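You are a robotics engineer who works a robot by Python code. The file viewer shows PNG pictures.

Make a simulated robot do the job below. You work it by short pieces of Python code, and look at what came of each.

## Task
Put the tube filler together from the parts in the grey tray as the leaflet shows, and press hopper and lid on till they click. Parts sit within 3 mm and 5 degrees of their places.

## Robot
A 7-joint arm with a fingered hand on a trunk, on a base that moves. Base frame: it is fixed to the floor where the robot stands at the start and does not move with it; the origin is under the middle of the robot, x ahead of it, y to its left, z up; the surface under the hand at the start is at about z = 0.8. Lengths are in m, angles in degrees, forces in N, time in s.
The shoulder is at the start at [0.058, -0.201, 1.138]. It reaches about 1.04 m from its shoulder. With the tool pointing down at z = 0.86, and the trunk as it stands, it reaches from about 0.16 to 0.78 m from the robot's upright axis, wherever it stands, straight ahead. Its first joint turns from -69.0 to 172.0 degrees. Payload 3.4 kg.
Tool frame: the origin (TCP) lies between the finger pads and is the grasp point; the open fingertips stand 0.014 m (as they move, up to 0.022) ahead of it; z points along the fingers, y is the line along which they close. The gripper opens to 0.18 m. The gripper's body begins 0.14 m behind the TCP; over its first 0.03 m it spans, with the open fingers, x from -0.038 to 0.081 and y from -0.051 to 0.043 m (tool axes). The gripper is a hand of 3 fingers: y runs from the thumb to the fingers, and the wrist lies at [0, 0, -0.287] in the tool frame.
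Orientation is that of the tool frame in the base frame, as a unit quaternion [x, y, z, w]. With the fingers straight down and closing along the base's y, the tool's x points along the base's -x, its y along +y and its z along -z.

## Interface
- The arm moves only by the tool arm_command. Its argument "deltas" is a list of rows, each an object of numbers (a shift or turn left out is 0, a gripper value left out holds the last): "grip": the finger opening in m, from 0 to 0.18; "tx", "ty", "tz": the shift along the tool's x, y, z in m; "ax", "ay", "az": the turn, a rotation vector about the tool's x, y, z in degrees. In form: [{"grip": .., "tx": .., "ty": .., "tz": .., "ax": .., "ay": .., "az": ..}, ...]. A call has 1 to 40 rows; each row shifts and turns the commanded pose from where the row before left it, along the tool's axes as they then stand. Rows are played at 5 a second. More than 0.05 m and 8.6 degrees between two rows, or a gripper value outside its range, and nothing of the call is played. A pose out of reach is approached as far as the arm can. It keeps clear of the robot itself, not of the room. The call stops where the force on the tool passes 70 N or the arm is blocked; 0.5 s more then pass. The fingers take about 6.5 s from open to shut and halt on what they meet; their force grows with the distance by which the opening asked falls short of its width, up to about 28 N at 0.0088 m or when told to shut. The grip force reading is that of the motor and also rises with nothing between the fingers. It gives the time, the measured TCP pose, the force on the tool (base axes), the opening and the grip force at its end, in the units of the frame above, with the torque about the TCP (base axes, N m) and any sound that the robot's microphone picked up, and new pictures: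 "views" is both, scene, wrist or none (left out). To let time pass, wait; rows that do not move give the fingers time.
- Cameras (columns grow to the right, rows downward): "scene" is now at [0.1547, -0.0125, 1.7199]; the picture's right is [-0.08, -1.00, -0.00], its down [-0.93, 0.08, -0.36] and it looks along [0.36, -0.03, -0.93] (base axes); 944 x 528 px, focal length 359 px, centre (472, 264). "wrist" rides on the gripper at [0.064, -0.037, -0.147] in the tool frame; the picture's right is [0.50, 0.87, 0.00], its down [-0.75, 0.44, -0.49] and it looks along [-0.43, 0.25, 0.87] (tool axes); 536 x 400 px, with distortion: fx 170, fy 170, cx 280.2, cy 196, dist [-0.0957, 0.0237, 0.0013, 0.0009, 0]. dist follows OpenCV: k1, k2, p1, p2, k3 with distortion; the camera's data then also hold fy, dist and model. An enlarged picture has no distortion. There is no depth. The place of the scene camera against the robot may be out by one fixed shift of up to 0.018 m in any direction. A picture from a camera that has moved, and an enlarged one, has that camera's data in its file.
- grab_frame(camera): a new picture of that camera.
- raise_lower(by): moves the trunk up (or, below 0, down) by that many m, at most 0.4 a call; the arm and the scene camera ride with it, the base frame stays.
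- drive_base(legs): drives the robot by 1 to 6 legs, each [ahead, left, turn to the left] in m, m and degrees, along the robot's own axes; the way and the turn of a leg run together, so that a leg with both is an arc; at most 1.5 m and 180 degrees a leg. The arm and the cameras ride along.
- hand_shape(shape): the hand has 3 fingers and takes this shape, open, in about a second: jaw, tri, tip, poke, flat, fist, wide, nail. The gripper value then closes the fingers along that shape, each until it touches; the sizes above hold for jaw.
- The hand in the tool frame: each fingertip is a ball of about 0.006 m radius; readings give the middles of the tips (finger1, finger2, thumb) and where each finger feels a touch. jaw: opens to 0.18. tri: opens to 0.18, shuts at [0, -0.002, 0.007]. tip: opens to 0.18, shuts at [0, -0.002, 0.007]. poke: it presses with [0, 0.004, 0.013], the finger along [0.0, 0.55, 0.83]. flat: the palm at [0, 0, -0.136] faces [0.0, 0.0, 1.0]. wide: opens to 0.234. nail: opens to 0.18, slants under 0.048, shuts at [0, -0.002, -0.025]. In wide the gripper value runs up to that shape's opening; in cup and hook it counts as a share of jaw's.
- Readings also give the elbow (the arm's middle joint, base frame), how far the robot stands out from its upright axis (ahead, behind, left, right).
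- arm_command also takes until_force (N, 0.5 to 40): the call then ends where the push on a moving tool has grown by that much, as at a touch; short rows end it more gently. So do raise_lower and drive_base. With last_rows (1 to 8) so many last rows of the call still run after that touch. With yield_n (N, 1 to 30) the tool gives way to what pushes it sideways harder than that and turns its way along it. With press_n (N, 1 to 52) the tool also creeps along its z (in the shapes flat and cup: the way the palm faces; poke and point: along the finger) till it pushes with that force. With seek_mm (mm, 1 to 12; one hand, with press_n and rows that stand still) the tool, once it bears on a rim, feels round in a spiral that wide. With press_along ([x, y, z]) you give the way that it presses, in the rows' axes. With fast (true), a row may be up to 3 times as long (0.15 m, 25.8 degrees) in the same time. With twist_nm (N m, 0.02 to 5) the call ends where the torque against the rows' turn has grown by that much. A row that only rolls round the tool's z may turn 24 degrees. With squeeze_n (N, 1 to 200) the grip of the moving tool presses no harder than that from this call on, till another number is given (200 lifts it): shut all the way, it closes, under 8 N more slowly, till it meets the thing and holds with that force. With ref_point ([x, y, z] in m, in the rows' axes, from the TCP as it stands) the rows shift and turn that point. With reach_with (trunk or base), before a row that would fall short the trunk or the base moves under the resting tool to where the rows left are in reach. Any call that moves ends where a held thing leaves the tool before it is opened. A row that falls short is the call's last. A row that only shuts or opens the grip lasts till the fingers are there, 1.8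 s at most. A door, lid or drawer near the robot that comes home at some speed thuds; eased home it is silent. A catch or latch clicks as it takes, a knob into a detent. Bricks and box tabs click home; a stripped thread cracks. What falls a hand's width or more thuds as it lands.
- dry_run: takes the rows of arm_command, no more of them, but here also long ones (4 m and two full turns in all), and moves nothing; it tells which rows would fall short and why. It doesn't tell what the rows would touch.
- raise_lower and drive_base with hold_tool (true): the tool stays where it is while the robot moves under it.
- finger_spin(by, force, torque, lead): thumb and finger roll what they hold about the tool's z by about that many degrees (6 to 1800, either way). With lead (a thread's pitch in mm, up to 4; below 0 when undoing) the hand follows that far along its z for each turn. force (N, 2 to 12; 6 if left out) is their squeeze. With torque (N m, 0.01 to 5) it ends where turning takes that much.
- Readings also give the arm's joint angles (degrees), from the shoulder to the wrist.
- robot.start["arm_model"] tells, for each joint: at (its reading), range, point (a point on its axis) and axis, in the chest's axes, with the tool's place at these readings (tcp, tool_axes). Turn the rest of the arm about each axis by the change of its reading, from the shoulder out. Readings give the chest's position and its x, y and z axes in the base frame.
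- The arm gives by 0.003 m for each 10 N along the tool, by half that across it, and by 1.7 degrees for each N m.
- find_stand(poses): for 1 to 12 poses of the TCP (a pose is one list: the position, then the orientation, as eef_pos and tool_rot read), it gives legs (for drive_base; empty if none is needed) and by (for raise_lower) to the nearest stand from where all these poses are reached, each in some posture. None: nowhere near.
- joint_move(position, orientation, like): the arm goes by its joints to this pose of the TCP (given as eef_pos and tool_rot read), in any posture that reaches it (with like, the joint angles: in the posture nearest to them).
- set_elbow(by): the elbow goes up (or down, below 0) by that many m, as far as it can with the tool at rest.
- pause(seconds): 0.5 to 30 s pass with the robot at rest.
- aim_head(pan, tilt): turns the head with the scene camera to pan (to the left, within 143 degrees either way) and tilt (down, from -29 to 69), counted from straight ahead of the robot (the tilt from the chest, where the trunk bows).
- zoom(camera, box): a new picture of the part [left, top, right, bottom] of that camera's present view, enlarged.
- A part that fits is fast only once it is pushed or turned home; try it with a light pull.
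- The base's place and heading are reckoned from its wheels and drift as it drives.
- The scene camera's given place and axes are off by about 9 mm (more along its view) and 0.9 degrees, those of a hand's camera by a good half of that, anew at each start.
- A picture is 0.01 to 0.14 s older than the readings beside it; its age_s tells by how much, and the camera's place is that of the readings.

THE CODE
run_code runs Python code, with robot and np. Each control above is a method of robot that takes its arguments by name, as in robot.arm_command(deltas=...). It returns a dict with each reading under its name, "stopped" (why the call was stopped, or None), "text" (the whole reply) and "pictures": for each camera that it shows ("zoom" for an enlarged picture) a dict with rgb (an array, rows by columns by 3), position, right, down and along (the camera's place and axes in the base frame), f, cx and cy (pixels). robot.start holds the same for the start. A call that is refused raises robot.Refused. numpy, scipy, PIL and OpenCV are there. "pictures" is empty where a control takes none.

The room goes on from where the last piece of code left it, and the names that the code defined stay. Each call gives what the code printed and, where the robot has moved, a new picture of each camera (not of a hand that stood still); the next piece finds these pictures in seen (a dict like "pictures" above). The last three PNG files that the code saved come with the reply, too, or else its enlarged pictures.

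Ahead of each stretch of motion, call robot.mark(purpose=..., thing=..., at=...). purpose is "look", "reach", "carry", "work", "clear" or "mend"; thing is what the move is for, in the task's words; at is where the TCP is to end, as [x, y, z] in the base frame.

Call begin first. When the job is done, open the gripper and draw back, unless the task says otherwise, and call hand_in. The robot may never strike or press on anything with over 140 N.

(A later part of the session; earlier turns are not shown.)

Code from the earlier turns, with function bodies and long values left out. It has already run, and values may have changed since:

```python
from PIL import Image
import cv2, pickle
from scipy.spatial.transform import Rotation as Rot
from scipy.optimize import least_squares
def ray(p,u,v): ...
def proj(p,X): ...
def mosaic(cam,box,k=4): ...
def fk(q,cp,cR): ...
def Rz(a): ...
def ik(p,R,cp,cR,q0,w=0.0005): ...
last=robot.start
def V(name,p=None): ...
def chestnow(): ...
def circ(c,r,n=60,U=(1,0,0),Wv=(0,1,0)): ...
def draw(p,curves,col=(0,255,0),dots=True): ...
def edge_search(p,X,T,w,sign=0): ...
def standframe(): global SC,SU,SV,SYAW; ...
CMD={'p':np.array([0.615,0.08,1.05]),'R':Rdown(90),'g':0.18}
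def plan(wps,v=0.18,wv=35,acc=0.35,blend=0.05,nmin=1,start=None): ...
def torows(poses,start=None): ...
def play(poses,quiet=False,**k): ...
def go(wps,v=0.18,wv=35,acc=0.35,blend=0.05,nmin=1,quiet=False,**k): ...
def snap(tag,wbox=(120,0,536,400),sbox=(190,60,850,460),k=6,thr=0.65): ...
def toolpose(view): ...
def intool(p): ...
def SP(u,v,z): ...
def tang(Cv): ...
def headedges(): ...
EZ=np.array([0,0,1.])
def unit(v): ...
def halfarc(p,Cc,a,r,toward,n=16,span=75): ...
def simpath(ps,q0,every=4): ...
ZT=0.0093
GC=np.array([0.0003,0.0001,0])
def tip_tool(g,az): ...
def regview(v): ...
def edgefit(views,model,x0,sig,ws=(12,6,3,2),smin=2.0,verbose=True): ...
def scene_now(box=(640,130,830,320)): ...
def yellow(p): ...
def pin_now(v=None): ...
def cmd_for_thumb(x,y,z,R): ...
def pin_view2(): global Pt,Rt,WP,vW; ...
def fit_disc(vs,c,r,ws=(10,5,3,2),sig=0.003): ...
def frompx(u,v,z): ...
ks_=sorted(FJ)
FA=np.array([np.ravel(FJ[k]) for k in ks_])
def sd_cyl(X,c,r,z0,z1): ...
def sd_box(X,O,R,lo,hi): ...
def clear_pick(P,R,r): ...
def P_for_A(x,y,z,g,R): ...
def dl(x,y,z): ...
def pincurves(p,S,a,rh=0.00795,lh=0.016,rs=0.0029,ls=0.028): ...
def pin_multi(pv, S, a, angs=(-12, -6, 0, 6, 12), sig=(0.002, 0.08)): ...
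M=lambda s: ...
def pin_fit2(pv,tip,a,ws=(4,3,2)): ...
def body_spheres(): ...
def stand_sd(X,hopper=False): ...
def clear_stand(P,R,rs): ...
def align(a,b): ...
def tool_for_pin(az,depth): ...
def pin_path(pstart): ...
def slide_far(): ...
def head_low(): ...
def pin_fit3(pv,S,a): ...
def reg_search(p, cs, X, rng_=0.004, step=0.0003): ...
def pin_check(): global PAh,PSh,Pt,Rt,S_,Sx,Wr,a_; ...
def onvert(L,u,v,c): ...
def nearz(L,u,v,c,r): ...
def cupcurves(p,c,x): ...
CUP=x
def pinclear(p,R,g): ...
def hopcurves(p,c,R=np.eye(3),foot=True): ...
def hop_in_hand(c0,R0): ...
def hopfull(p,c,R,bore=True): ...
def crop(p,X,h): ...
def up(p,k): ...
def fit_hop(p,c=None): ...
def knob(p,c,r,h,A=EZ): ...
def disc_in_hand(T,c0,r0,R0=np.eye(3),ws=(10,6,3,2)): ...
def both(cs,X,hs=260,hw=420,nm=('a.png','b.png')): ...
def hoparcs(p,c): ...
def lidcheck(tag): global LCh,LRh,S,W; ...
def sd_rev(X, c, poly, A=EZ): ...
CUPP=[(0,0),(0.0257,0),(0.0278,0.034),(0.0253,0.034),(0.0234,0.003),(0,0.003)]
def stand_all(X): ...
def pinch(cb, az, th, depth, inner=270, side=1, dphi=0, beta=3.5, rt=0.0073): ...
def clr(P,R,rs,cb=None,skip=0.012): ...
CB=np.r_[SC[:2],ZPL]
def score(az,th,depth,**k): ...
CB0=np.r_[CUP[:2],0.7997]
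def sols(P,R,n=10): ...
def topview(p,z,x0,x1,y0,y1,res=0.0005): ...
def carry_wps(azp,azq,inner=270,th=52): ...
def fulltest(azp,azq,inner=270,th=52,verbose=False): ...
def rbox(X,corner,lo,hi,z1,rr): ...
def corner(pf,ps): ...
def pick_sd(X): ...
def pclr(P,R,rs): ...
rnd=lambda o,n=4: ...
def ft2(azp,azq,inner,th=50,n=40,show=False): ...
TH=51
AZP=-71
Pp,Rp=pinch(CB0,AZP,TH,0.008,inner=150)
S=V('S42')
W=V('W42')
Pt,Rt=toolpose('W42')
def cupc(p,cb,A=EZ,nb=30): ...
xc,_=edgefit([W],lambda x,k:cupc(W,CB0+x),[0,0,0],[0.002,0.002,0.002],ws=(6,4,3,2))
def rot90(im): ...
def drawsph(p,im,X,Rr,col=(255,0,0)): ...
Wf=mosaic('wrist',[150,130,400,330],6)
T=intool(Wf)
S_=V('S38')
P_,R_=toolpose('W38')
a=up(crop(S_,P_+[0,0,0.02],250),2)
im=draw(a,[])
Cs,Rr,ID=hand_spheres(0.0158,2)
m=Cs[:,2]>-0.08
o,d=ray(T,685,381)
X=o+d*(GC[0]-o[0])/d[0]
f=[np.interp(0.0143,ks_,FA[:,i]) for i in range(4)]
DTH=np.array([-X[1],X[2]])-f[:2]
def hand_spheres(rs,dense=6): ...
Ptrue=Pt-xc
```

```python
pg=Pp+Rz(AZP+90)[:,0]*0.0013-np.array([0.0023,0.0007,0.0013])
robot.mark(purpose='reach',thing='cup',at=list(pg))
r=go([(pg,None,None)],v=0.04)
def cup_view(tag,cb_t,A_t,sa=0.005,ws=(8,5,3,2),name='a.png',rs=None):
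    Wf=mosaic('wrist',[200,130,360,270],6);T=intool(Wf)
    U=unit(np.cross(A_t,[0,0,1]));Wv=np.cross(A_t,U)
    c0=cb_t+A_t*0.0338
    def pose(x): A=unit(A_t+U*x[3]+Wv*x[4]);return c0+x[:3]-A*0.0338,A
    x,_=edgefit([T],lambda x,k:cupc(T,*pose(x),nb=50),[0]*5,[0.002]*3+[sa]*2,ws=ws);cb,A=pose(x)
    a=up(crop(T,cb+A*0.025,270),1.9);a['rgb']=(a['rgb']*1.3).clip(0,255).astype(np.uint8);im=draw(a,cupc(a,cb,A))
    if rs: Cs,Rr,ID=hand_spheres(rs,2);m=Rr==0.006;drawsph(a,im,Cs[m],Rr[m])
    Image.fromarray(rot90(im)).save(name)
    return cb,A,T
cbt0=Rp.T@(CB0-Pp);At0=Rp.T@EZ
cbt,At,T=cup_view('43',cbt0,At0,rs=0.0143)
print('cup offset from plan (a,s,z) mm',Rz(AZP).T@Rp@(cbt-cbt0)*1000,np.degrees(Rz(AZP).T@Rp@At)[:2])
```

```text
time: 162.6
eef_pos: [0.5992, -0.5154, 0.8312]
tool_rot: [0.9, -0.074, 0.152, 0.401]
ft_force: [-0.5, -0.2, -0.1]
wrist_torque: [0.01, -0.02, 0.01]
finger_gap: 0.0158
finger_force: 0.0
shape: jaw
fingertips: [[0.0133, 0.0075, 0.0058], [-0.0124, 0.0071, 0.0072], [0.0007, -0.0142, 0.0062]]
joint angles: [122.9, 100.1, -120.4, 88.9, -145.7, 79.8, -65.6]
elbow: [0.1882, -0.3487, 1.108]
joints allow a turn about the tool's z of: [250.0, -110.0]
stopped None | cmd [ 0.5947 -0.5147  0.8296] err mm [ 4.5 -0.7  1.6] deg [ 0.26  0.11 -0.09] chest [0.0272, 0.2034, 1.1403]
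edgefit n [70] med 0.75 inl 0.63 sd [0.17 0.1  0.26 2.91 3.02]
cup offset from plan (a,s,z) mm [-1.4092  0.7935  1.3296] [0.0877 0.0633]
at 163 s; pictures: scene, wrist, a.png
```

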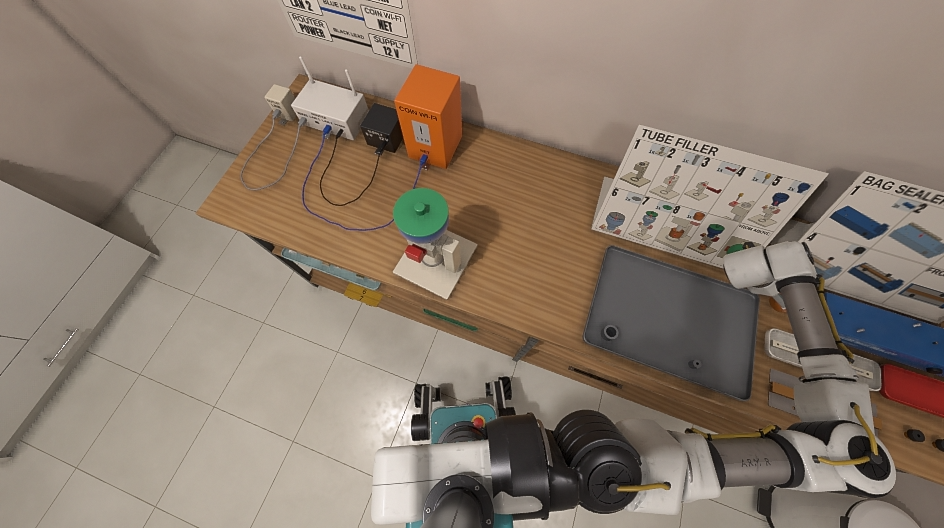

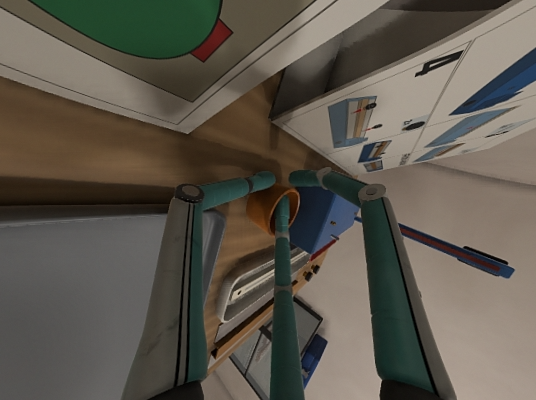

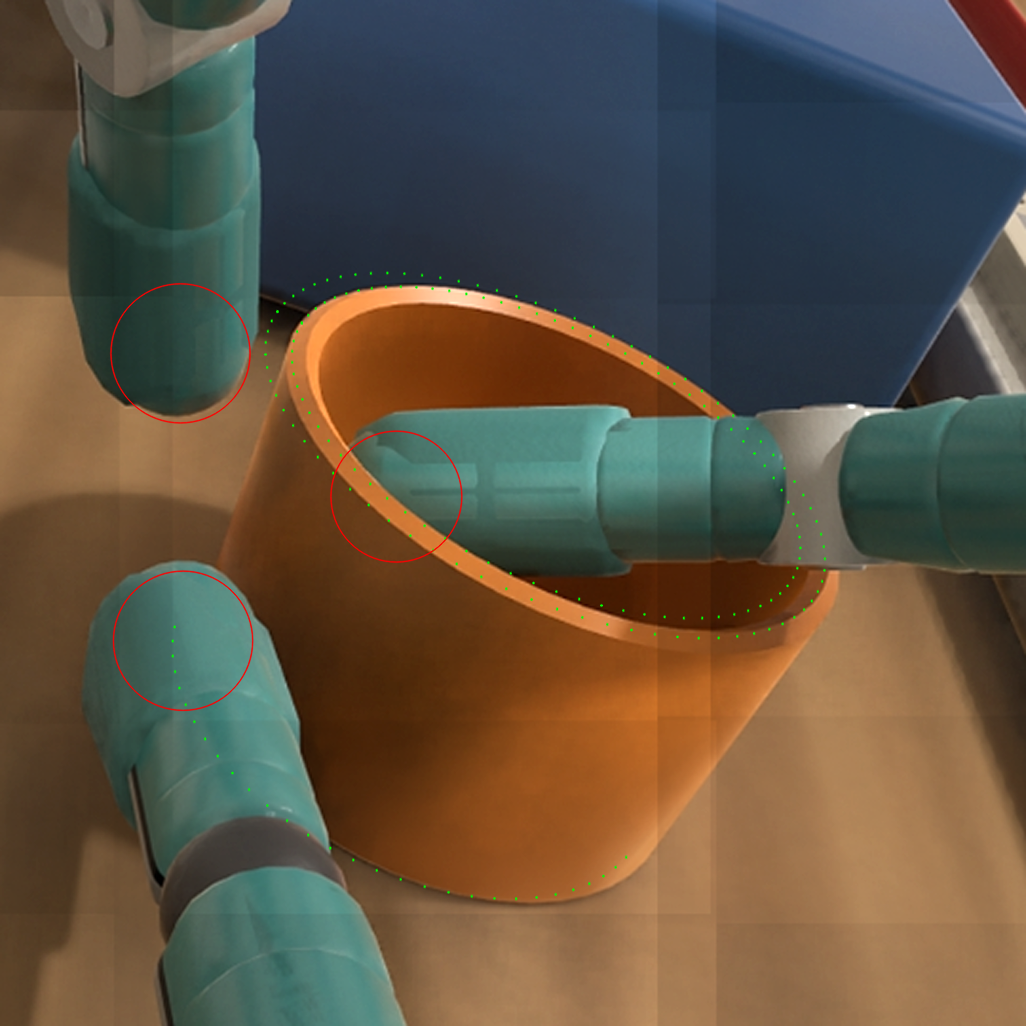

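```python
def cup_fit(T,cb_t,A_t,sa=0.005,n=25,spread=0.002,name='a.png',rs=None):
    U=unit(np.cross(A_t,[0.01,0.02,1]) if abs(A_t[2])<0.9 else np.cross(A_t,[1,0,0]));Wv=np.cross(A_t,U);c0=cb_t+A_t*0.0338
    def pose(x): A=unit(A_t+U*x[3]+Wv*x[4]);return c0+x[:3]-A*0.0338,A
    def sc(x):
        cs=cupc(T,*pose(x),nb=50);uv,nr,off,s=edge_search(T,np.vstack(cs),np.vstack([tang(c) for c in cs]),3);return np.sum(np.minimum(s,6)*(np.abs(off)<1.0))
    best=None;rg=np.random.default_rng(0)
    for i in range(n):
        x0=np.r_[rg.normal(0,spread,3),rg.normal(0,sa*0.7,2)]*(i>0)
        try: x,_=edgefit([T],lambda x,k:cupc(T,*pose(x),nb=50),x0,[0.003]*3+[sa]*2,ws=(6,4,3,2),smin=1.2,verbose=False)
        except Exception: continue
        s=sc(x)
        if best is None or s>best[0]: best=(s,x)
    x,_=edgefit([T],lambda x,k:cupc(T,*pose(x),nb=50),best[1],[0.003]*3+[sa]*2,ws=(3,2),smin=1.2);cb,A=pose(x)
    if name:
        a=up(crop(T,cb+A*0.025,270),1.9);a['rgb']=(a['rgb']*1.3).clip(0,255).astype(np.uint8);im=draw(a,cupc(a,cb,A))
        if rs: Cs,Rr,ID=hand_spheres(rs,2);m=Rr==0.006;drawsph(a,im,Cs[m],Rr[m])
        Image.fromarray(rot90(im)).save(name)
    return cb,A
def rep(cbt,At): print('rim centre offset from plan (a,s,z) mm',np.round(Rz(AZP).T@Rp@(cbt+At*0.0338-cbt0-At0*0.0338)*1000,2),'tilt',np.round(np.degrees(Rz(AZP).T@Rp@At)[:2],2))
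cbt,At=cup_fit(T,cbt0-Rp.T@Rz(AZP+90)[:,0]*0.0025,At0,rs=0.0143);rep(cbt,At)
```

```text
edgefit n [109] med 0.28 inl 0.84 sd [0.12 0.06 0.19 2.33 1.77]
rim centre offset from plan (a,s,z) mm [-0.29 -3.22 -0.92] tilt [ 0.02 -0.11]
at 163 s; pictures: a.png
```

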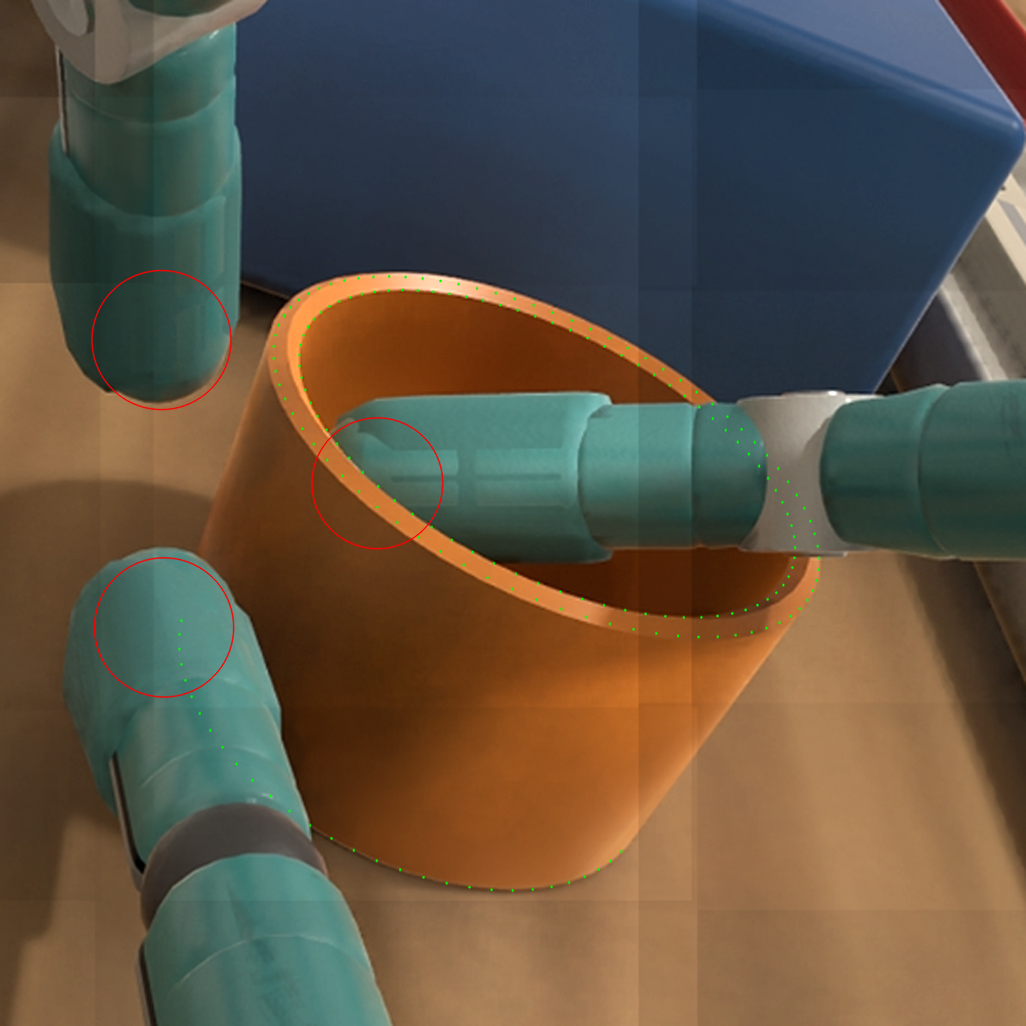

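```python
p1=CMD['p']-Rz(AZP+90)[:,0]*0.0027-EZ*0.0011
robot.mark(purpose='reach',thing='cup',at=list(p1))
r=play([(p1,CMD['R'],0.012),(p1,CMD['R'],0.0),(p1,CMD['R'],0.0)],squeeze_n=6)
T=intool(mosaic('wrist',[200,130,360,270],6))
cbt,At=cup_fit(T,cbt0,At0,sa=0.04,rs=[float(np.hypot(*t[:2])) for t in r['fingertips']]);rep(cbt,At)
```

```text
time: 164.9
eef_pos: [0.5976, -0.5137, 0.8304]
tool_rot: [0.901, -0.073, 0.154, 0.4]
ft_force: [-0.4, 0.0, 0.8]
mean force: [0.1, 0.04, 0.48]
wrist_torque: [-0.03, 0.02, -0.02]
finger_gap: 0.0011
finger_force: 5.9
shape: jaw
fingertips: [[0.0041, 0.0031, 0.0074], [-0.0089, 0.0047, 0.0063], [-0.0005, -0.0046, 0.007]]
touch: [-, [-0.0052, 0.0023, 0.0072], -]
joint angles: [122.7, 100.4, -120.3, 89.2, -145.9, 79.8, -65.4]
elbow: [0.1834, -0.3541, 1.1025]
joints allow a turn about the tool's z of: [250.0, -110.0]
stopped None | cmd [ 0.5921 -0.5156  0.8285] err mm [5.5 1.9 1.9] deg [ 0.38 -0.04  0.14] chest [0.0272, 0.2034, 1.1403]
edgefit n [92] med 0.53 inl 0.68 sd [0.19 0.09 0.26 2.63 2.81]
rim centre offset from plan (a,s,z) mm [-2.48 -0.8  -0.13] tilt [-0.68  2.07]
at 165 s; pictures: scene, wrist, a.png
```

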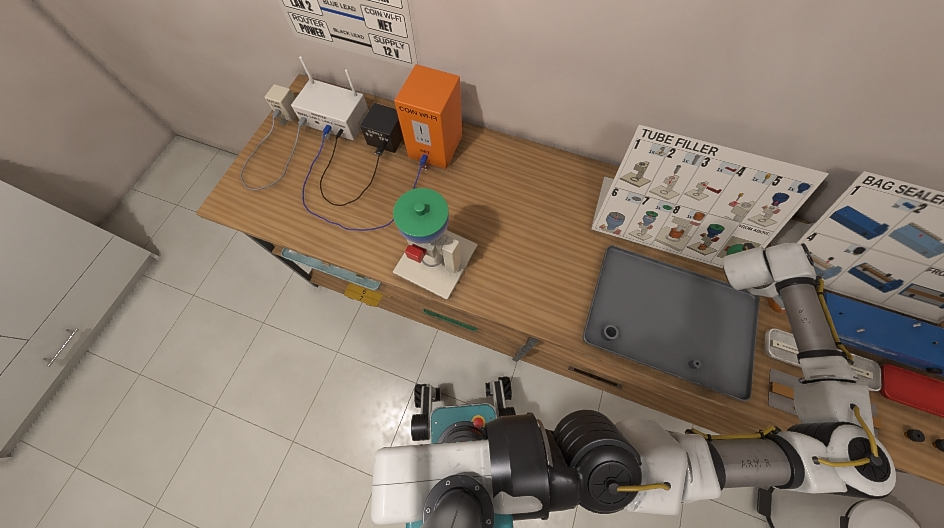

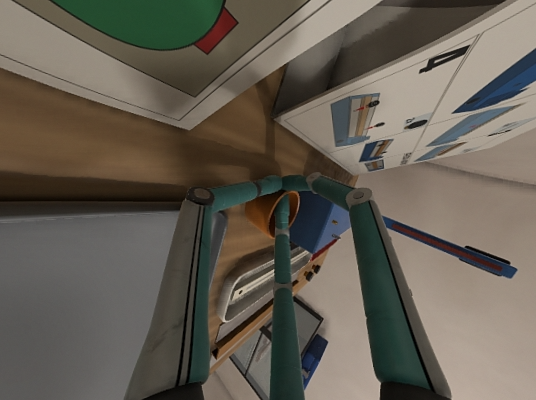

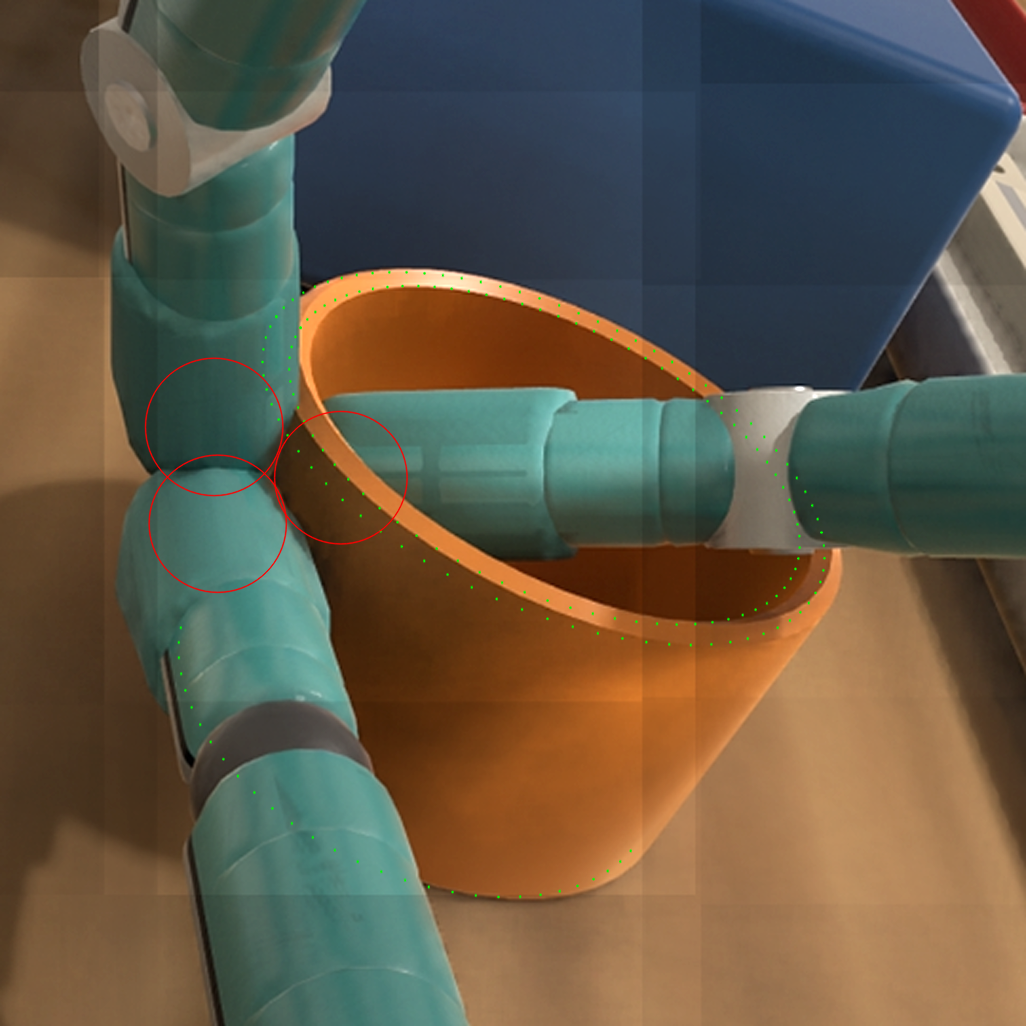

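```python
def cup_pts_fit(a,outer,inner,bottom,sil,cb,A):
    # points clicked in the rotated enlargement a
    Hh,Ww=a['rgb'].shape[:2];un=lambda P:np.array([[Ww-v,u] for u,v in P],float).reshape(-1,2)
    U=unit(np.cross(A,[0.01,0.02,1]));Wv=np.cross(A,U);c0=cb+A*0.0338
    def pose(x): A2=unit(A+U*x[3]+Wv*x[4]);return c0+x[:3]-A2*0.0338,A2
    def f(x):
        cb2,A2=pose(x);e=[]
        for P,h,rr in((outer,0.0338,0.0278),(inner,0.0338,0.0253),(bottom,0,0.0257)):
            for u,v in un(P):
                o,d=ray(a,u,v);c=cb2+A2*h;X=o+d*((c-o)@A2)/(d@A2);e.append((np.linalg.norm(X-c)-rr)*1000)
        return np.array(e)
    o=least_squares(f,np.zeros(5));print(np.round(o.fun,2));return pose(o.x)
a=up(crop(T,cbt+At*0.025,270),1.9)
cb1,A1=cup_pts_fit(a,[(410,268),(330,287),(600,322),(720,395),(320,445),(420,538),(560,614),(700,644),(800,628),(840,570)],[(420,286),(312,355),(400,497),(700,621),(812,570)],[(520,898),(620,876),(430,887)],[],cbt,At);rep(cb1,A1)
cbt,At=cup_fit(T,cb1,A1,sa=0.03,n=1,rs=[float(np.hypot(*t[:2])) for t in r['fingertips']]);rep(cbt,At)
def tipd(cbt,At):
    rs=[float(np.hypot(*t[:2])) for t in last['fingertips']];Cs,Rr,ID=hand_spheres(rs,8);d=sd_rev(Cs,cbt,CUPP,At)-Rr
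    for j in range(3):
        k=np.where(ID==j)[0];print(j,'tip depth',round(1000*(0.0338-(Cs[k[0]]-cbt)@At),1),np.round(d[k][[0,1,3,5,8,9,12,16,18]]*1000,1))
tipd(cbt,At)
```

```text
[ 0.62 -0.36 -0.08 -0.2   0.2   0.2   0.36 -0.1  -0.08  0.1  -0.13 -0.3  -0.32 -0.5  -0.04 -0.19  0.28  0.21]
rim centre offset from plan (a,s,z) mm [-3.54 -1.77  0.7 ] tilt [-0.55  0.14]
edgefit n [109] med 0.29 inl 0.79 sd [0.12 0.06 0.18 2.59 1.89]
rim centre offset from plan (a,s,z) mm [-3.87 -1.73  1.04] tilt [-0.89  0.66]
0 tip depth 5.7 [-0.6 -0.8  0.6  2.5  7.5  9.  17.3 28.8 32.9]
1 tip depth 8.5 [-1.  -1.2  2.5  5.9  9.8  9.2  8.2  5.4  6.2]
2 tip depth 12.2 [-1.4 -1.9 -0.5  1.4  5.   5.8 11.9 21.1 26.2]
at 165 s; pictures: a.png
```

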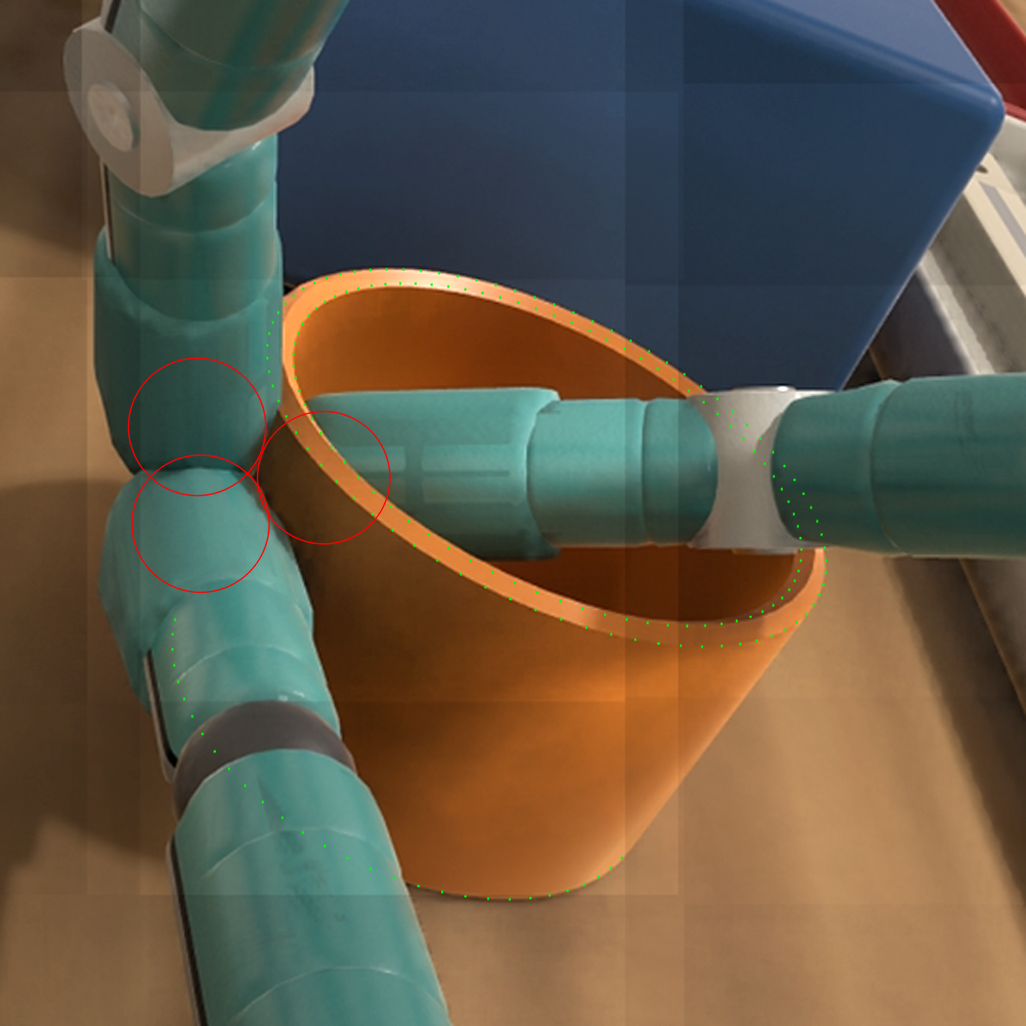

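```python
p0=CMD['p'].copy()
Pq,Rq=pinch(CB,-8,TH,0.008,inner=150)
robot.mark(purpose='carry',thing='cup',at=list(Pq))
r=go([(p0+[0,0,0.022],None,None)],v=0.04)
T=intool(mosaic('wrist',[200,130,360,270],6))
cbt,At=cup_fit(T,cbt,At,sa=0.05,n=40,rs=[float(np.hypot(*t[:2])) for t in r['fingertips']]);rep(cbt,At);tipd(cbt,At)
```

```text
time: 166.1
eef_pos: [0.597, -0.5148, 0.8511]
tool_rot: [0.899, -0.073, 0.156, 0.402]
ft_force: [-0.5, -0.2, -1.1]
wrist_torque: [0.01, 0.0, 0.02]
finger_gap: 0.0007
finger_force: 6.4
shape: jaw
fingertips: [[0.0041, 0.0031, 0.0074], [-0.009, 0.0044, 0.0073], [-0.0005, -0.0046, 0.007]]
touch: [-, [-0.0046, 0.0032, 0.0068], -]
joint angles: [122.6, 101.3, -116.8, 90.6, -146.3, 82.1, -67.9]
elbow: [0.1816, -0.3542, 1.1042]
joints allow a turn about the tool's z of: [260.0, -100.0]
stopped None | cmd [ 0.5921 -0.5156  0.8505] err mm [4.9 0.8 0.6] deg [ 0.06 -0.27  0.18] chest [0.0271, 0.2033, 1.1403]
edgefit n [116] med 0.37 inl 0.76 sd [0.13 0.06 0.19 2.63 1.84]
rim centre offset from plan (a,s,z) mm [-4.64 -2.11 -0.97] tilt [-1.38 -3.65]
0 tip depth 6.2 [-0.4 -0.6  1.1  3.   7.9  9.3 17.5 29.  33. ]
1 tip depth 8.0 [-1.  -1.1  2.5  5.8  9.9  9.3  9.6  8.3  9.2]
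2 tip depth 12.6 [-1.9 -2.4 -1.1  0.8  4.4  5.3 11.4 20.6 25.8]
at 166 s; pictures: scene, wrist, a.png
```

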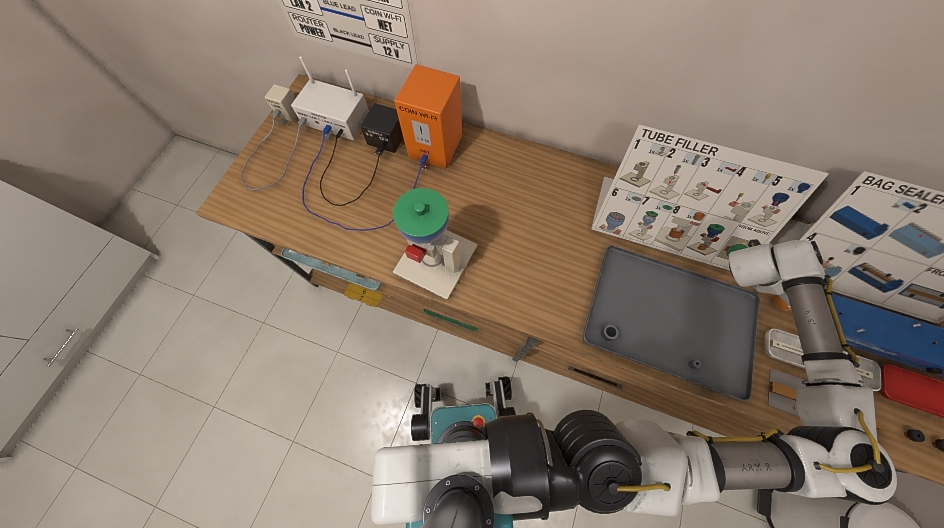

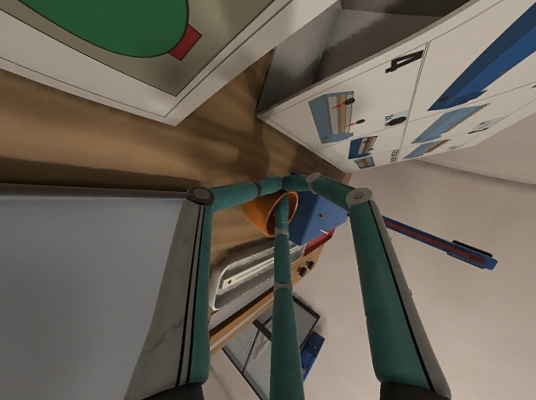

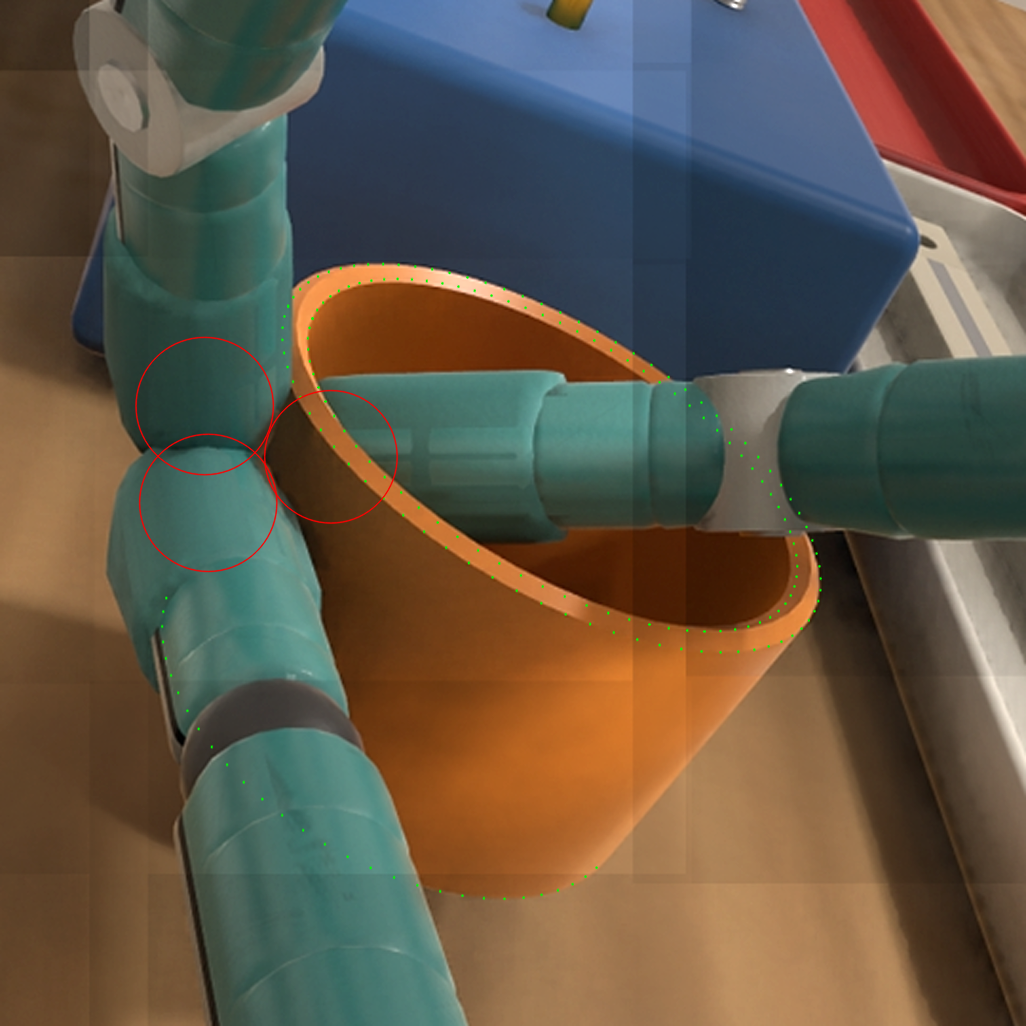

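```python
RS=[float(np.hypot(*t[:2])) for t in last['fingertips']];print(RS)
def placepose(az,frac=1.0,cb=None):
    R=pinch(CB,az,TH,0.008,inner=150)[1];A=R@At;ax=np.cross(A,EZ);R=Rot.from_rotvec(ax/np.linalg.norm(ax)*np.arcsin(np.linalg.norm(ax))*frac).as_matrix()@R
    return (CB if cb is None else cb)-R@cbt,R
def cupclr(P,R):
    cb=P+R@cbt;A=R@At;U=unit(np.cross(A,[0,1,0]));Wv=np.cross(A,U);X=np.vstack([circ(cb,0.0257,60,U,Wv),circ(cb+A*0.034,0.0278,60,U,Wv),circ(cb+A*0.034,0.0253,60,U,Wv)])
    return {k:float(v.min())*1000 for k,v in stand_all(X).items()}
for frac in(1,0.5,0):
    P,R=placepose(-10,frac)
    for lift in(0,0.006,0.008,0.010): print(frac,lift,rnd(clr(P+EZ*lift,R,RS),5),rnd(cupclr(P+EZ*lift,R),2))
```

```text
[0.005140038910358559, 0.010017983829094555, 0.0046270941205037094]
1 0 [('nozzle', 3.1), ('ring', 8.1), ('plate', 12.2), ('handle', 14.2), ('head', 17.7)] [('ring', -2.0), ('plate', -0.1)]
1 0.006 [('nozzle', -0.9), ('handle', 9.4), ('head', 13.5), ('ring', 14.1), ('plate', 18.2)] [('ring', 1.8), ('plate', 5.9)]
1 0.008 [('nozzle', -2.3), ('handle', 7.8), ('head', 12.2), ('ring', 16.1), ('plate', 20.2)] [('ring', 3.8), ('plate', 7.9)]
1 0.01 [('nozzle', -3.9), ('handle', 6.2), ('head', 11.0), ('ring', 18.1), ('slide', 20.0)] [('ring', 5.8), ('plate', 9.9)]
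0.5 0 [('nozzle', 4.2), ('ring', 9.1), ('plate', 13.2), ('head', 14.5), ('handle', 15.8)] [('ring', -2.9), ('plate', -1.0)]
0.5 0.006 [('nozzle', -0.2), ('handle', 10.9), ('head', 13.1), ('ring', 15.1), ('plate', 19.2)] [('ring', 0.9), ('plate', 5.0)]
0.5 0.008 [('nozzle', -1.8), ('handle', 9.3), ('head', 12.6), ('ring', 17.1), ('plate', 21.2)] [('ring', 2.9), ('plate', 7.0)]
0.5 0.01 [('nozzle', -3.3), ('handle', 7.8), ('head', 12.1), ('ring', 19.1), ('slide', 21.5)] [('ring', 4.9), ('plate', 9.0)]
0 0 [('nozzle', 5.3), ('ring', 10.1), ('head', 11.1), ('plate', 14.2), ('handle', 17.4)] [('ring', -3.1), ('plate', -1.9)]
0 0.006 [('nozzle', 0.4), ('head', 9.9), ('handle', 12.5), ('ring', 16.1), ('plate', 20.2)] [('ring', 0.1), ('plate', 4.1)]
0 0.008 [('nozzle', -1.2), ('head', 9.5), ('handle', 10.9), ('ring', 18.1), ('plate', 22.2)] [('ring', 2.1), ('plate', 6.1)]
0 0.01 [('nozzle', -2.7), ('head', 9.1), ('handle', 9.4), ('ring', 20.1), ('slide', 23.2)] [('ring', 4.1), ('plate', 8.1)]
at 166 s; pictures: none, as the robot has not moved
```

```python
AZQ=-8
Pq,Rq=placepose(AZQ,1.0)
Ra=lambda az,f=1:placepose(az,f)[1]
pre=Pq-SU*0.058+EZ*0.014
p0=CMD['p'].copy();cp,cR=chestnow();q0=np.array(last['joint angles'],float)
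wps=[(p0+[-0.002,0.015,0.04],None,None),(np.array([0.625,-0.04,0.90]),Ra(-12,0.6),None),(np.array([0.555,0.18,0.89]),Ra(-4),None),(np.array([0.392,0.335,0.872]),Ra(0),None),(pre-SU*0.03+EZ*0.004,Ra(-5),None),(pre,Rq,None)]
ps=plan(wps,v=0.14,acc=0.2,blend=0.07);print(len(ps),robot.dry_run(deltas=torows(ps[::-1][::2][::-1]+[(Pq+EZ*0.006,Rq,0),(Pq,Rq,0)]))['text'])
q=simpath(ps+[(Pq,Rq,0)],q0,4)
def armclr(q):
    P,Q,pts=fk(q,cp,cR);X=np.vstack([pts[i]+np.outer(np.linspace(0,1,15),pts[i+1]-pts[i]) for i in range(3,6)]);return rnd({k:float(v.min())*1000 for k,v in stand_all(X).items()},2),np.round(pts[3:],3)
print(armclr(q))
for p,R,g in ps[-16:]: print(np.round(p,3),rnd(clr(p,R,RS),3),rnd(cupclr(p,R),3))
for p,R,g in ps[:20:3]:
    o=pclr(p,R,RS);X=(p+R@cbt)[None];print(np.round(p,3),round(o['leaf']),round(o['tray']),round(pick_sd(X)['leaf'][0]*1000-25),round(X[0,2],3))
```

```text
44 every row is in reach
fingertips at the last pose, as now bent (base frame): [[0.494, 0.434, 0.843], [0.488, 0.423, 0.84], [0.488, 0.435, 0.836]]
0 [ 123.  102. -117.   90. -146.   82.  -68.] 0.0 0.0 elbow [ 0.18 -0.36  1.1 ] wrist [ 0.53 -0.3   1.03]
4 [ 123.  104. -112.  101. -146.   88.  -72.] 0.0 0.0 elbow [ 0.17 -0.36  1.1 ] wrist [ 0.51 -0.25  1.07]
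8 [ 123.  103. -113.  116. -145.   90.  -72.] 0.0 0.0 elbow [ 0.17 -0.36  1.1 ] wrist [ 0.47 -0.16  1.07]
12 [ 122.   99. -114.  126. -144.   89.  -70.] 0.0 0.0 elbow [ 0.2  -0.35  1.11] wrist [ 0.44 -0.09  1.08]
16 [ 122.   90. -115.  132. -141.   87.  -68.] 0.0 0.0 elbow [ 0.25 -0.34  1.14] wrist [ 0.42 -0.02  1.08]
20 [ 119.   76. -115.  135. -139.   88.  -62.] 0.0 0.0 elbow [ 0.32 -0.29  1.17] wrist [0.4  0.05 1.08]
24 [ 114.   57. -111.  136. -136.   96.  -48.] 0.0 0.0 elbow [ 0.41 -0.2   1.19] wrist [0.37 0.14 1.08]
28 [ 109.   37. -106.  134. -131.  105.  -38.] 0.0 0.0 elbow [ 0.47 -0.08  1.19] wrist [0.32 0.22 1.07]
32 [ 104.   18. -103.  131. -126.  115.  -25.] 0.0 0.0 elbow [0.49 0.05 1.18] wrist [0.25 0.29 1.06]
36 [ 106.   -2. -104.  121. -118.  115.  -15.] 0.0 0.0 elbow [0.45 0.18 1.19] wrist [0.18 0.37 1.06]
40 [ 104.  -14. -103.  100. -118.  113.  -21.] 0.0 0.0 elbow [0.41 0.25 1.17] wrist [0.18 0.49 1.05]
44 [ 104.   -7. -107.   95. -122.  106.  -27.] 0.0 0.0 elbow [0.44 0.21 1.17] wrist [0.27 0.49 1.03]
([('hopper', 72.3), ('handle', 116.6)], array([[0.44 , 0.207, 1.172],
       [0.418, 0.318, 1.14 ],
       [0.27 , 0.486, 1.027],
       [0.311, 0.476, 0.992]]))
[0.541 0.185 0.889] [('column', 31.0), ('bridge', 58.2), ('hopper', 58.6)] [('table', 58.5), ('plate', 118.4), ('column', 149.0)]
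[0.525 0.206 0.887] [('column', 26.7), ('bridge', 49.4), ('hopper', 52.7)] [('table', 56.6), ('plate', 100.1), ('column', 123.8)]
[0.506 0.226 0.885] [('column', 37.4), ('bridge', 52.0), ('head', 52.8)] [('table', 54.6), ('plate', 85.8), ('column', 100.1)]
[0.487 0.245 0.882] [('column', 34.0), ('handle', 48.3), ('head', 58.3)] [('table', 52.4), ('plate', 72.9), ('column', 78.6)]
[0.467 0.264 0.88 ] [('column', 20.6), ('bridge', 50.6), ('handle', 50.8)] [('table', 50.2), ('plate', 60.4), ('column', 60.4)]
[0.447 0.283 0.878] [('column', 12.0), ('bridge', 40.2), ('head', 52.1)] [('column', 46.3), ('table', 48.0), ('plate', 48.8)]
[0.427 0.302 0.876] [('column', 7.7), ('bridge', 34.2), ('head', 43.7)] [('column', 32.3), ('plate', 38.6), ('table', 45.8)]
[0.412 0.322 0.874] [('column', 15.7), ('bridge', 32.4), ('head', 34.1)] [('column', 21.2), ('plate', 31.2), ('table', 43.5)]
[0.402 0.345 0.871] [('handle', 25.4), ('column', 29.0), ('head', 29.1)] [('column', 17.2), ('plate', 28.7), ('table', 41.1)]
[0.396 0.37  0.869] [('handle', 18.3), ('head', 34.9), ('slide', 36.8)] [('column', 21.6), ('plate', 26.1), ('table', 38.6)]
[0.395 0.396 0.866] [('handle', 23.7), ('plate', 35.8), ('head', 41.9)] [('plate', 23.5), ('column', 28.9), ('table', 36.0)]
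[0.397 0.423 0.863] [('handle', 29.3), ('plate', 33.2), ('table', 45.6)] [('plate', 20.8), ('ring', 32.3), ('table', 33.3)]
[0.4   0.447 0.861] [('plate', 30.5), ('handle', 42.0), ('table', 43.0)] [('plate', 18.2), ('ring', 29.3), ('table', 30.7)]
[0.413 0.45  0.858] [('plate', 28.2), ('table', 40.6), ('handle', 41.0)] [('plate', 15.9), ('ring', 18.7), ('table', 28.3)]
[0.424 0.448 0.857] [('plate', 26.7), ('head', 33.8), ('handle', 37.3)] [('ring', 10.9), ('plate', 14.4), ('nozzle', 25.0)]
[0.428 0.447 0.856] [('plate', 26.2), ('head', 31.3), ('ring', 35.8)] [('ring', 9.8), ('plate', 13.9), ('nozzle', 21.6)]
[ 0.592 -0.514  0.854] 39 33 35 0.822
[ 0.592 -0.482  0.891] 61 62 56 0.859
[ 0.598 -0.4    0.893] 65 61 58 0.861
[ 0.604 -0.318  0.894] 69 62 60 0.863
[ 0.61  -0.236  0.896] 73 63 60 0.865
[ 0.616 -0.154  0.898] 77 64 61 0.866
[ 0.621 -0.072  0.899] 83 66 63 0.868
at 166 s; pictures: scene, wrist
```

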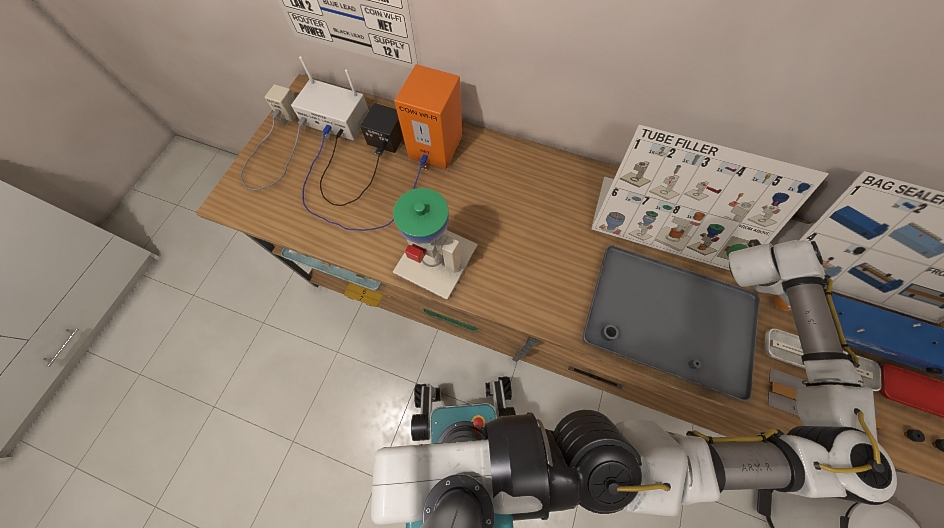

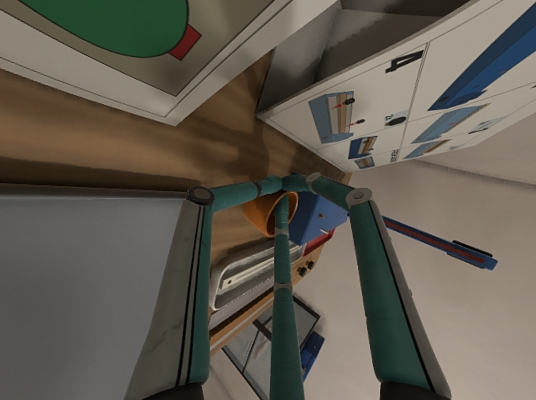

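```python
wps=[(p0+[-0.002,0.015,0.04],None,None),(np.array([0.625,-0.05,0.895]),Ra(-14,0.6),None),(np.array([0.535,0.165,0.88]),Ra(-8),None),(np.array([0.372,0.318,0.866]),Ra(-3),None),(pre-SU*0.04+EZ*0.004,Ra(-6),None),(pre,Rq,None)]
ps=plan(wps,v=0.14,acc=0.2,blend=0.07);print(len(ps),robot.dry_run(deltas=torows(ps[1:20:2]+ps[20:]+[(Pq+EZ*0.006,Rq,0),(Pq,Rq,0)]))['text'])
q=q0.copy()
for i,(p,R,g) in enumerate(ps):
    q,e,ea,pts=ik(p,R,cp,cR,q)
    if i>=18: print(i,np.round(p,3),np.round(q),rnd(clr(p,R,RS),2),rnd(cupclr(p,R),2),armclr(q)[0][0],'wrist-chest',np.round((pts[5]-cp)@cR,2))
```

```text
44 every row is in reach
fingertips at the last pose, as now bent (base frame): [[0.493, 0.434, 0.843], [0.488, 0.423, 0.84], [0.488, 0.435, 0.836]]
18 [ 0.619 -0.064  0.894] [ 120.   82. -116.  134. -141.   87.  -64.] [('table', 76.4), ('column', 245.0)] [('table', 62.5), ('plate', 365.6)] ('table', 242.0) wrist-chest [ 0.32 -0.29 -0.02]
19 [ 0.614 -0.037  0.893] [ 119.   78. -116.  135. -140.   88.  -61.] [('table', 75.6), ('column', 220.5)] [('table', 61.9), ('plate', 339.1)] ('table', 241.5) wrist-chest [ 0.32 -0.27 -0.02]
20 [ 0.607 -0.01   0.892] [ 118.   73. -115.  136. -140.   90.  -58.] [('table', 74.4), ('column', 195.4)] [('table', 60.8), ('plate', 312.3)] ('table', 240.5) wrist-chest [ 0.31 -0.25 -0.02]
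21 [0.598 0.016 0.89 ] [ 117.   69. -114.  137. -139.   93.  -54.] [('table', 72.7), ('column', 169.9)] [('table', 59.4), ('plate', 285.5)] ('table', 239.0) wrist-chest [ 0.31 -0.23 -0.02]
22 [0.587 0.041 0.889] [ 115.   63. -113.  137. -138.   96.  -49.] [('table', 70.9), ('column', 144.6)] [('table', 57.8), ('plate', 258.8)] ('table', 237.4) wrist-chest [ 0.31 -0.2  -0.03]
23 [0.576 0.067 0.887] [ 114.   58. -112.  137. -136.   98.  -46.] [('table', 69.1), ('column', 120.1)] [('table', 56.1), ('plate', 232.3)] ('column', 231.5) wrist-chest [ 0.31 -0.17 -0.03]
24 [0.565 0.093 0.885] [ 112.   53. -111.  137. -135.  101.  -42.] [('table', 67.3), ('column', 97.0)] [('table', 54.5), ('plate', 206.1)] ('column', 211.7) wrist-chest [ 0.3  -0.15 -0.03]
25 [0.554 0.118 0.883] [ 110.   47. -109.  137. -134.  104.  -39.] [('table', 65.5), ('column', 76.0)] [('table', 52.9), ('plate', 180.6)] ('column', 193.7) wrist-chest [ 0.3  -0.12 -0.03]
26 [0.541 0.142 0.881] [ 109.   42. -108.  136. -132.  106.  -36.] [('column', 57.0), ('table', 63.7)] [('table', 51.2), ('plate', 156.9)] ('column', 179.6) wrist-chest [ 0.29 -0.1  -0.04]
27 [0.526 0.165 0.88 ] [ 107.   37. -106.  136. -131.  109.  -33.] [('column', 41.4), ('table', 61.9)] [('table', 49.5), ('plate', 135.9)] ('column', 170.4) wrist-chest [ 0.28 -0.07 -0.04]
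28 [0.509 0.187 0.878] [ 106.   32. -105.  135. -130.  112.  -30.] [('column', 36.7), ('table', 60.2)] [('table', 47.8), ('plate', 118.6)] ('column', 166.9) wrist-chest [ 0.27 -0.05 -0.04]
29 [0.49  0.207 0.876] [ 104.   27. -104.  134. -128.  115.  -27.] [('column', 45.8), ('table', 58.4)] [('table', 46.1), ('plate', 103.5)] ('column', 169.7) wrist-chest [ 0.26 -0.03 -0.05]
30 [0.47  0.226 0.874] [ 105.   21. -105.  134. -125.  115.  -21.] [('column', 54.8), ('table', 56.7)] [('table', 44.4), ('plate', 89.8)] ('hopper', 175.5) wrist-chest [ 0.25 -0.   -0.05]
31 [0.45  0.245 0.873] [ 107.   15. -107.  132. -122.  115.  -17.] [('column', 41.3), ('table', 54.9)] [('table', 42.6), ('plate', 76.3)] ('hopper', 178.4) wrist-chest [ 0.23  0.02 -0.05]
32 [0.429 0.264 0.871] [ 107.    9. -107.  131. -119.  115.  -12.] [('column', 35.7), ('table', 53.2)] [('table', 40.9), ('plate', 62.9)] ('hopper', 168.3) wrist-chest [ 0.22  0.04 -0.06]
33 [0.41  0.284 0.869] [ 108.    4. -107.  129. -116.  115.   -9.] [('column', 31.7), ('plate', 51.3)] [('table', 39.2), ('plate', 49.5)] ('hopper', 157.9) wrist-chest [ 0.2   0.06 -0.06]
34 [0.395 0.305 0.868] [ 108.   -0. -107.  126. -114.  115.   -8.] [('column', 36.1), ('plate', 41.2)] [('plate', 35.1), ('table', 37.5)] ('hopper', 148.2) wrist-chest [ 0.2   0.09 -0.06]
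35 [0.385 0.328 0.866] [ 107.   -4. -107.  122. -114.  115.   -8.] [('plate', 35.9), ('column', 41.8)] [('plate', 24.1), ('table', 36.1)] ('hopper', 139.5) wrist-chest [ 0.19  0.11 -0.07]
36 [0.38  0.352 0.865] [ 107.   -7. -106.  118. -113.  115.   -9.] [('plate', 34.6), ('handle', 37.7)] [('plate', 22.3), ('table', 34.7)] ('hopper', 132.6) wrist-chest [ 0.2   0.14 -0.07]
37 [0.379 0.378 0.864] [ 107.  -10. -106.  113. -113.  114.  -11.] [('plate', 33.4), ('handle', 33.9)] [('plate', 21.0), ('table', 33.5)] ('hopper', 126.8) wrist-chest [ 0.2   0.16 -0.07]
38 [0.383 0.406 0.862] [ 107.  -12. -105.  108. -114.  113.  -14.] [('plate', 32.4), ('handle', 37.1)] [('plate', 19.9), ('table', 32.3)] ('hopper', 122.2) wrist-chest [ 0.22  0.19 -0.07]
39 [0.386 0.434 0.861] [ 106.  -15. -105.  102. -114.  112.  -17.] [('plate', 31.7), ('handle', 41.8)] [('plate', 18.8), ('table', 31.2)] ('hopper', 119.0) wrist-chest [ 0.23  0.22 -0.07]
40 [0.395 0.451 0.86 ] [ 106.  -16. -105.   98. -115.  111.  -19.] [('plate', 29.6), ('table', 42.0)] [('plate', 17.2), ('table', 29.7)] ('hopper', 115.7) wrist-chest [ 0.25  0.23 -0.07]
41 [0.412 0.451 0.858] [ 106.  -14. -106.   96. -115.  110.  -21.] [('plate', 27.8), ('table', 40.2)] [('plate', 15.4), ('ring', 19.2)] ('hopper', 110.0) wrist-chest [ 0.26  0.23 -0.07]
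42 [0.424 0.448 0.857] [ 106.  -13. -106.   96. -116.  110.  -21.] [('plate', 26.6), ('head', 33.9)] [('ring', 10.9), ('plate', 14.3)] ('hopper', 105.9) wrist-chest [ 0.27  0.23 -0.07]
43 [0.428 0.447 0.856] [ 106.  -13. -106.   96. -116.  109.  -22.] [('plate', 26.2), ('head', 31.3)] [('ring', 9.8), ('plate', 13.9)] ('hopper', 104.3) wrist-chest [ 0.28  0.23 -0.07]
at 166 s; pictures: scene, wrist
```

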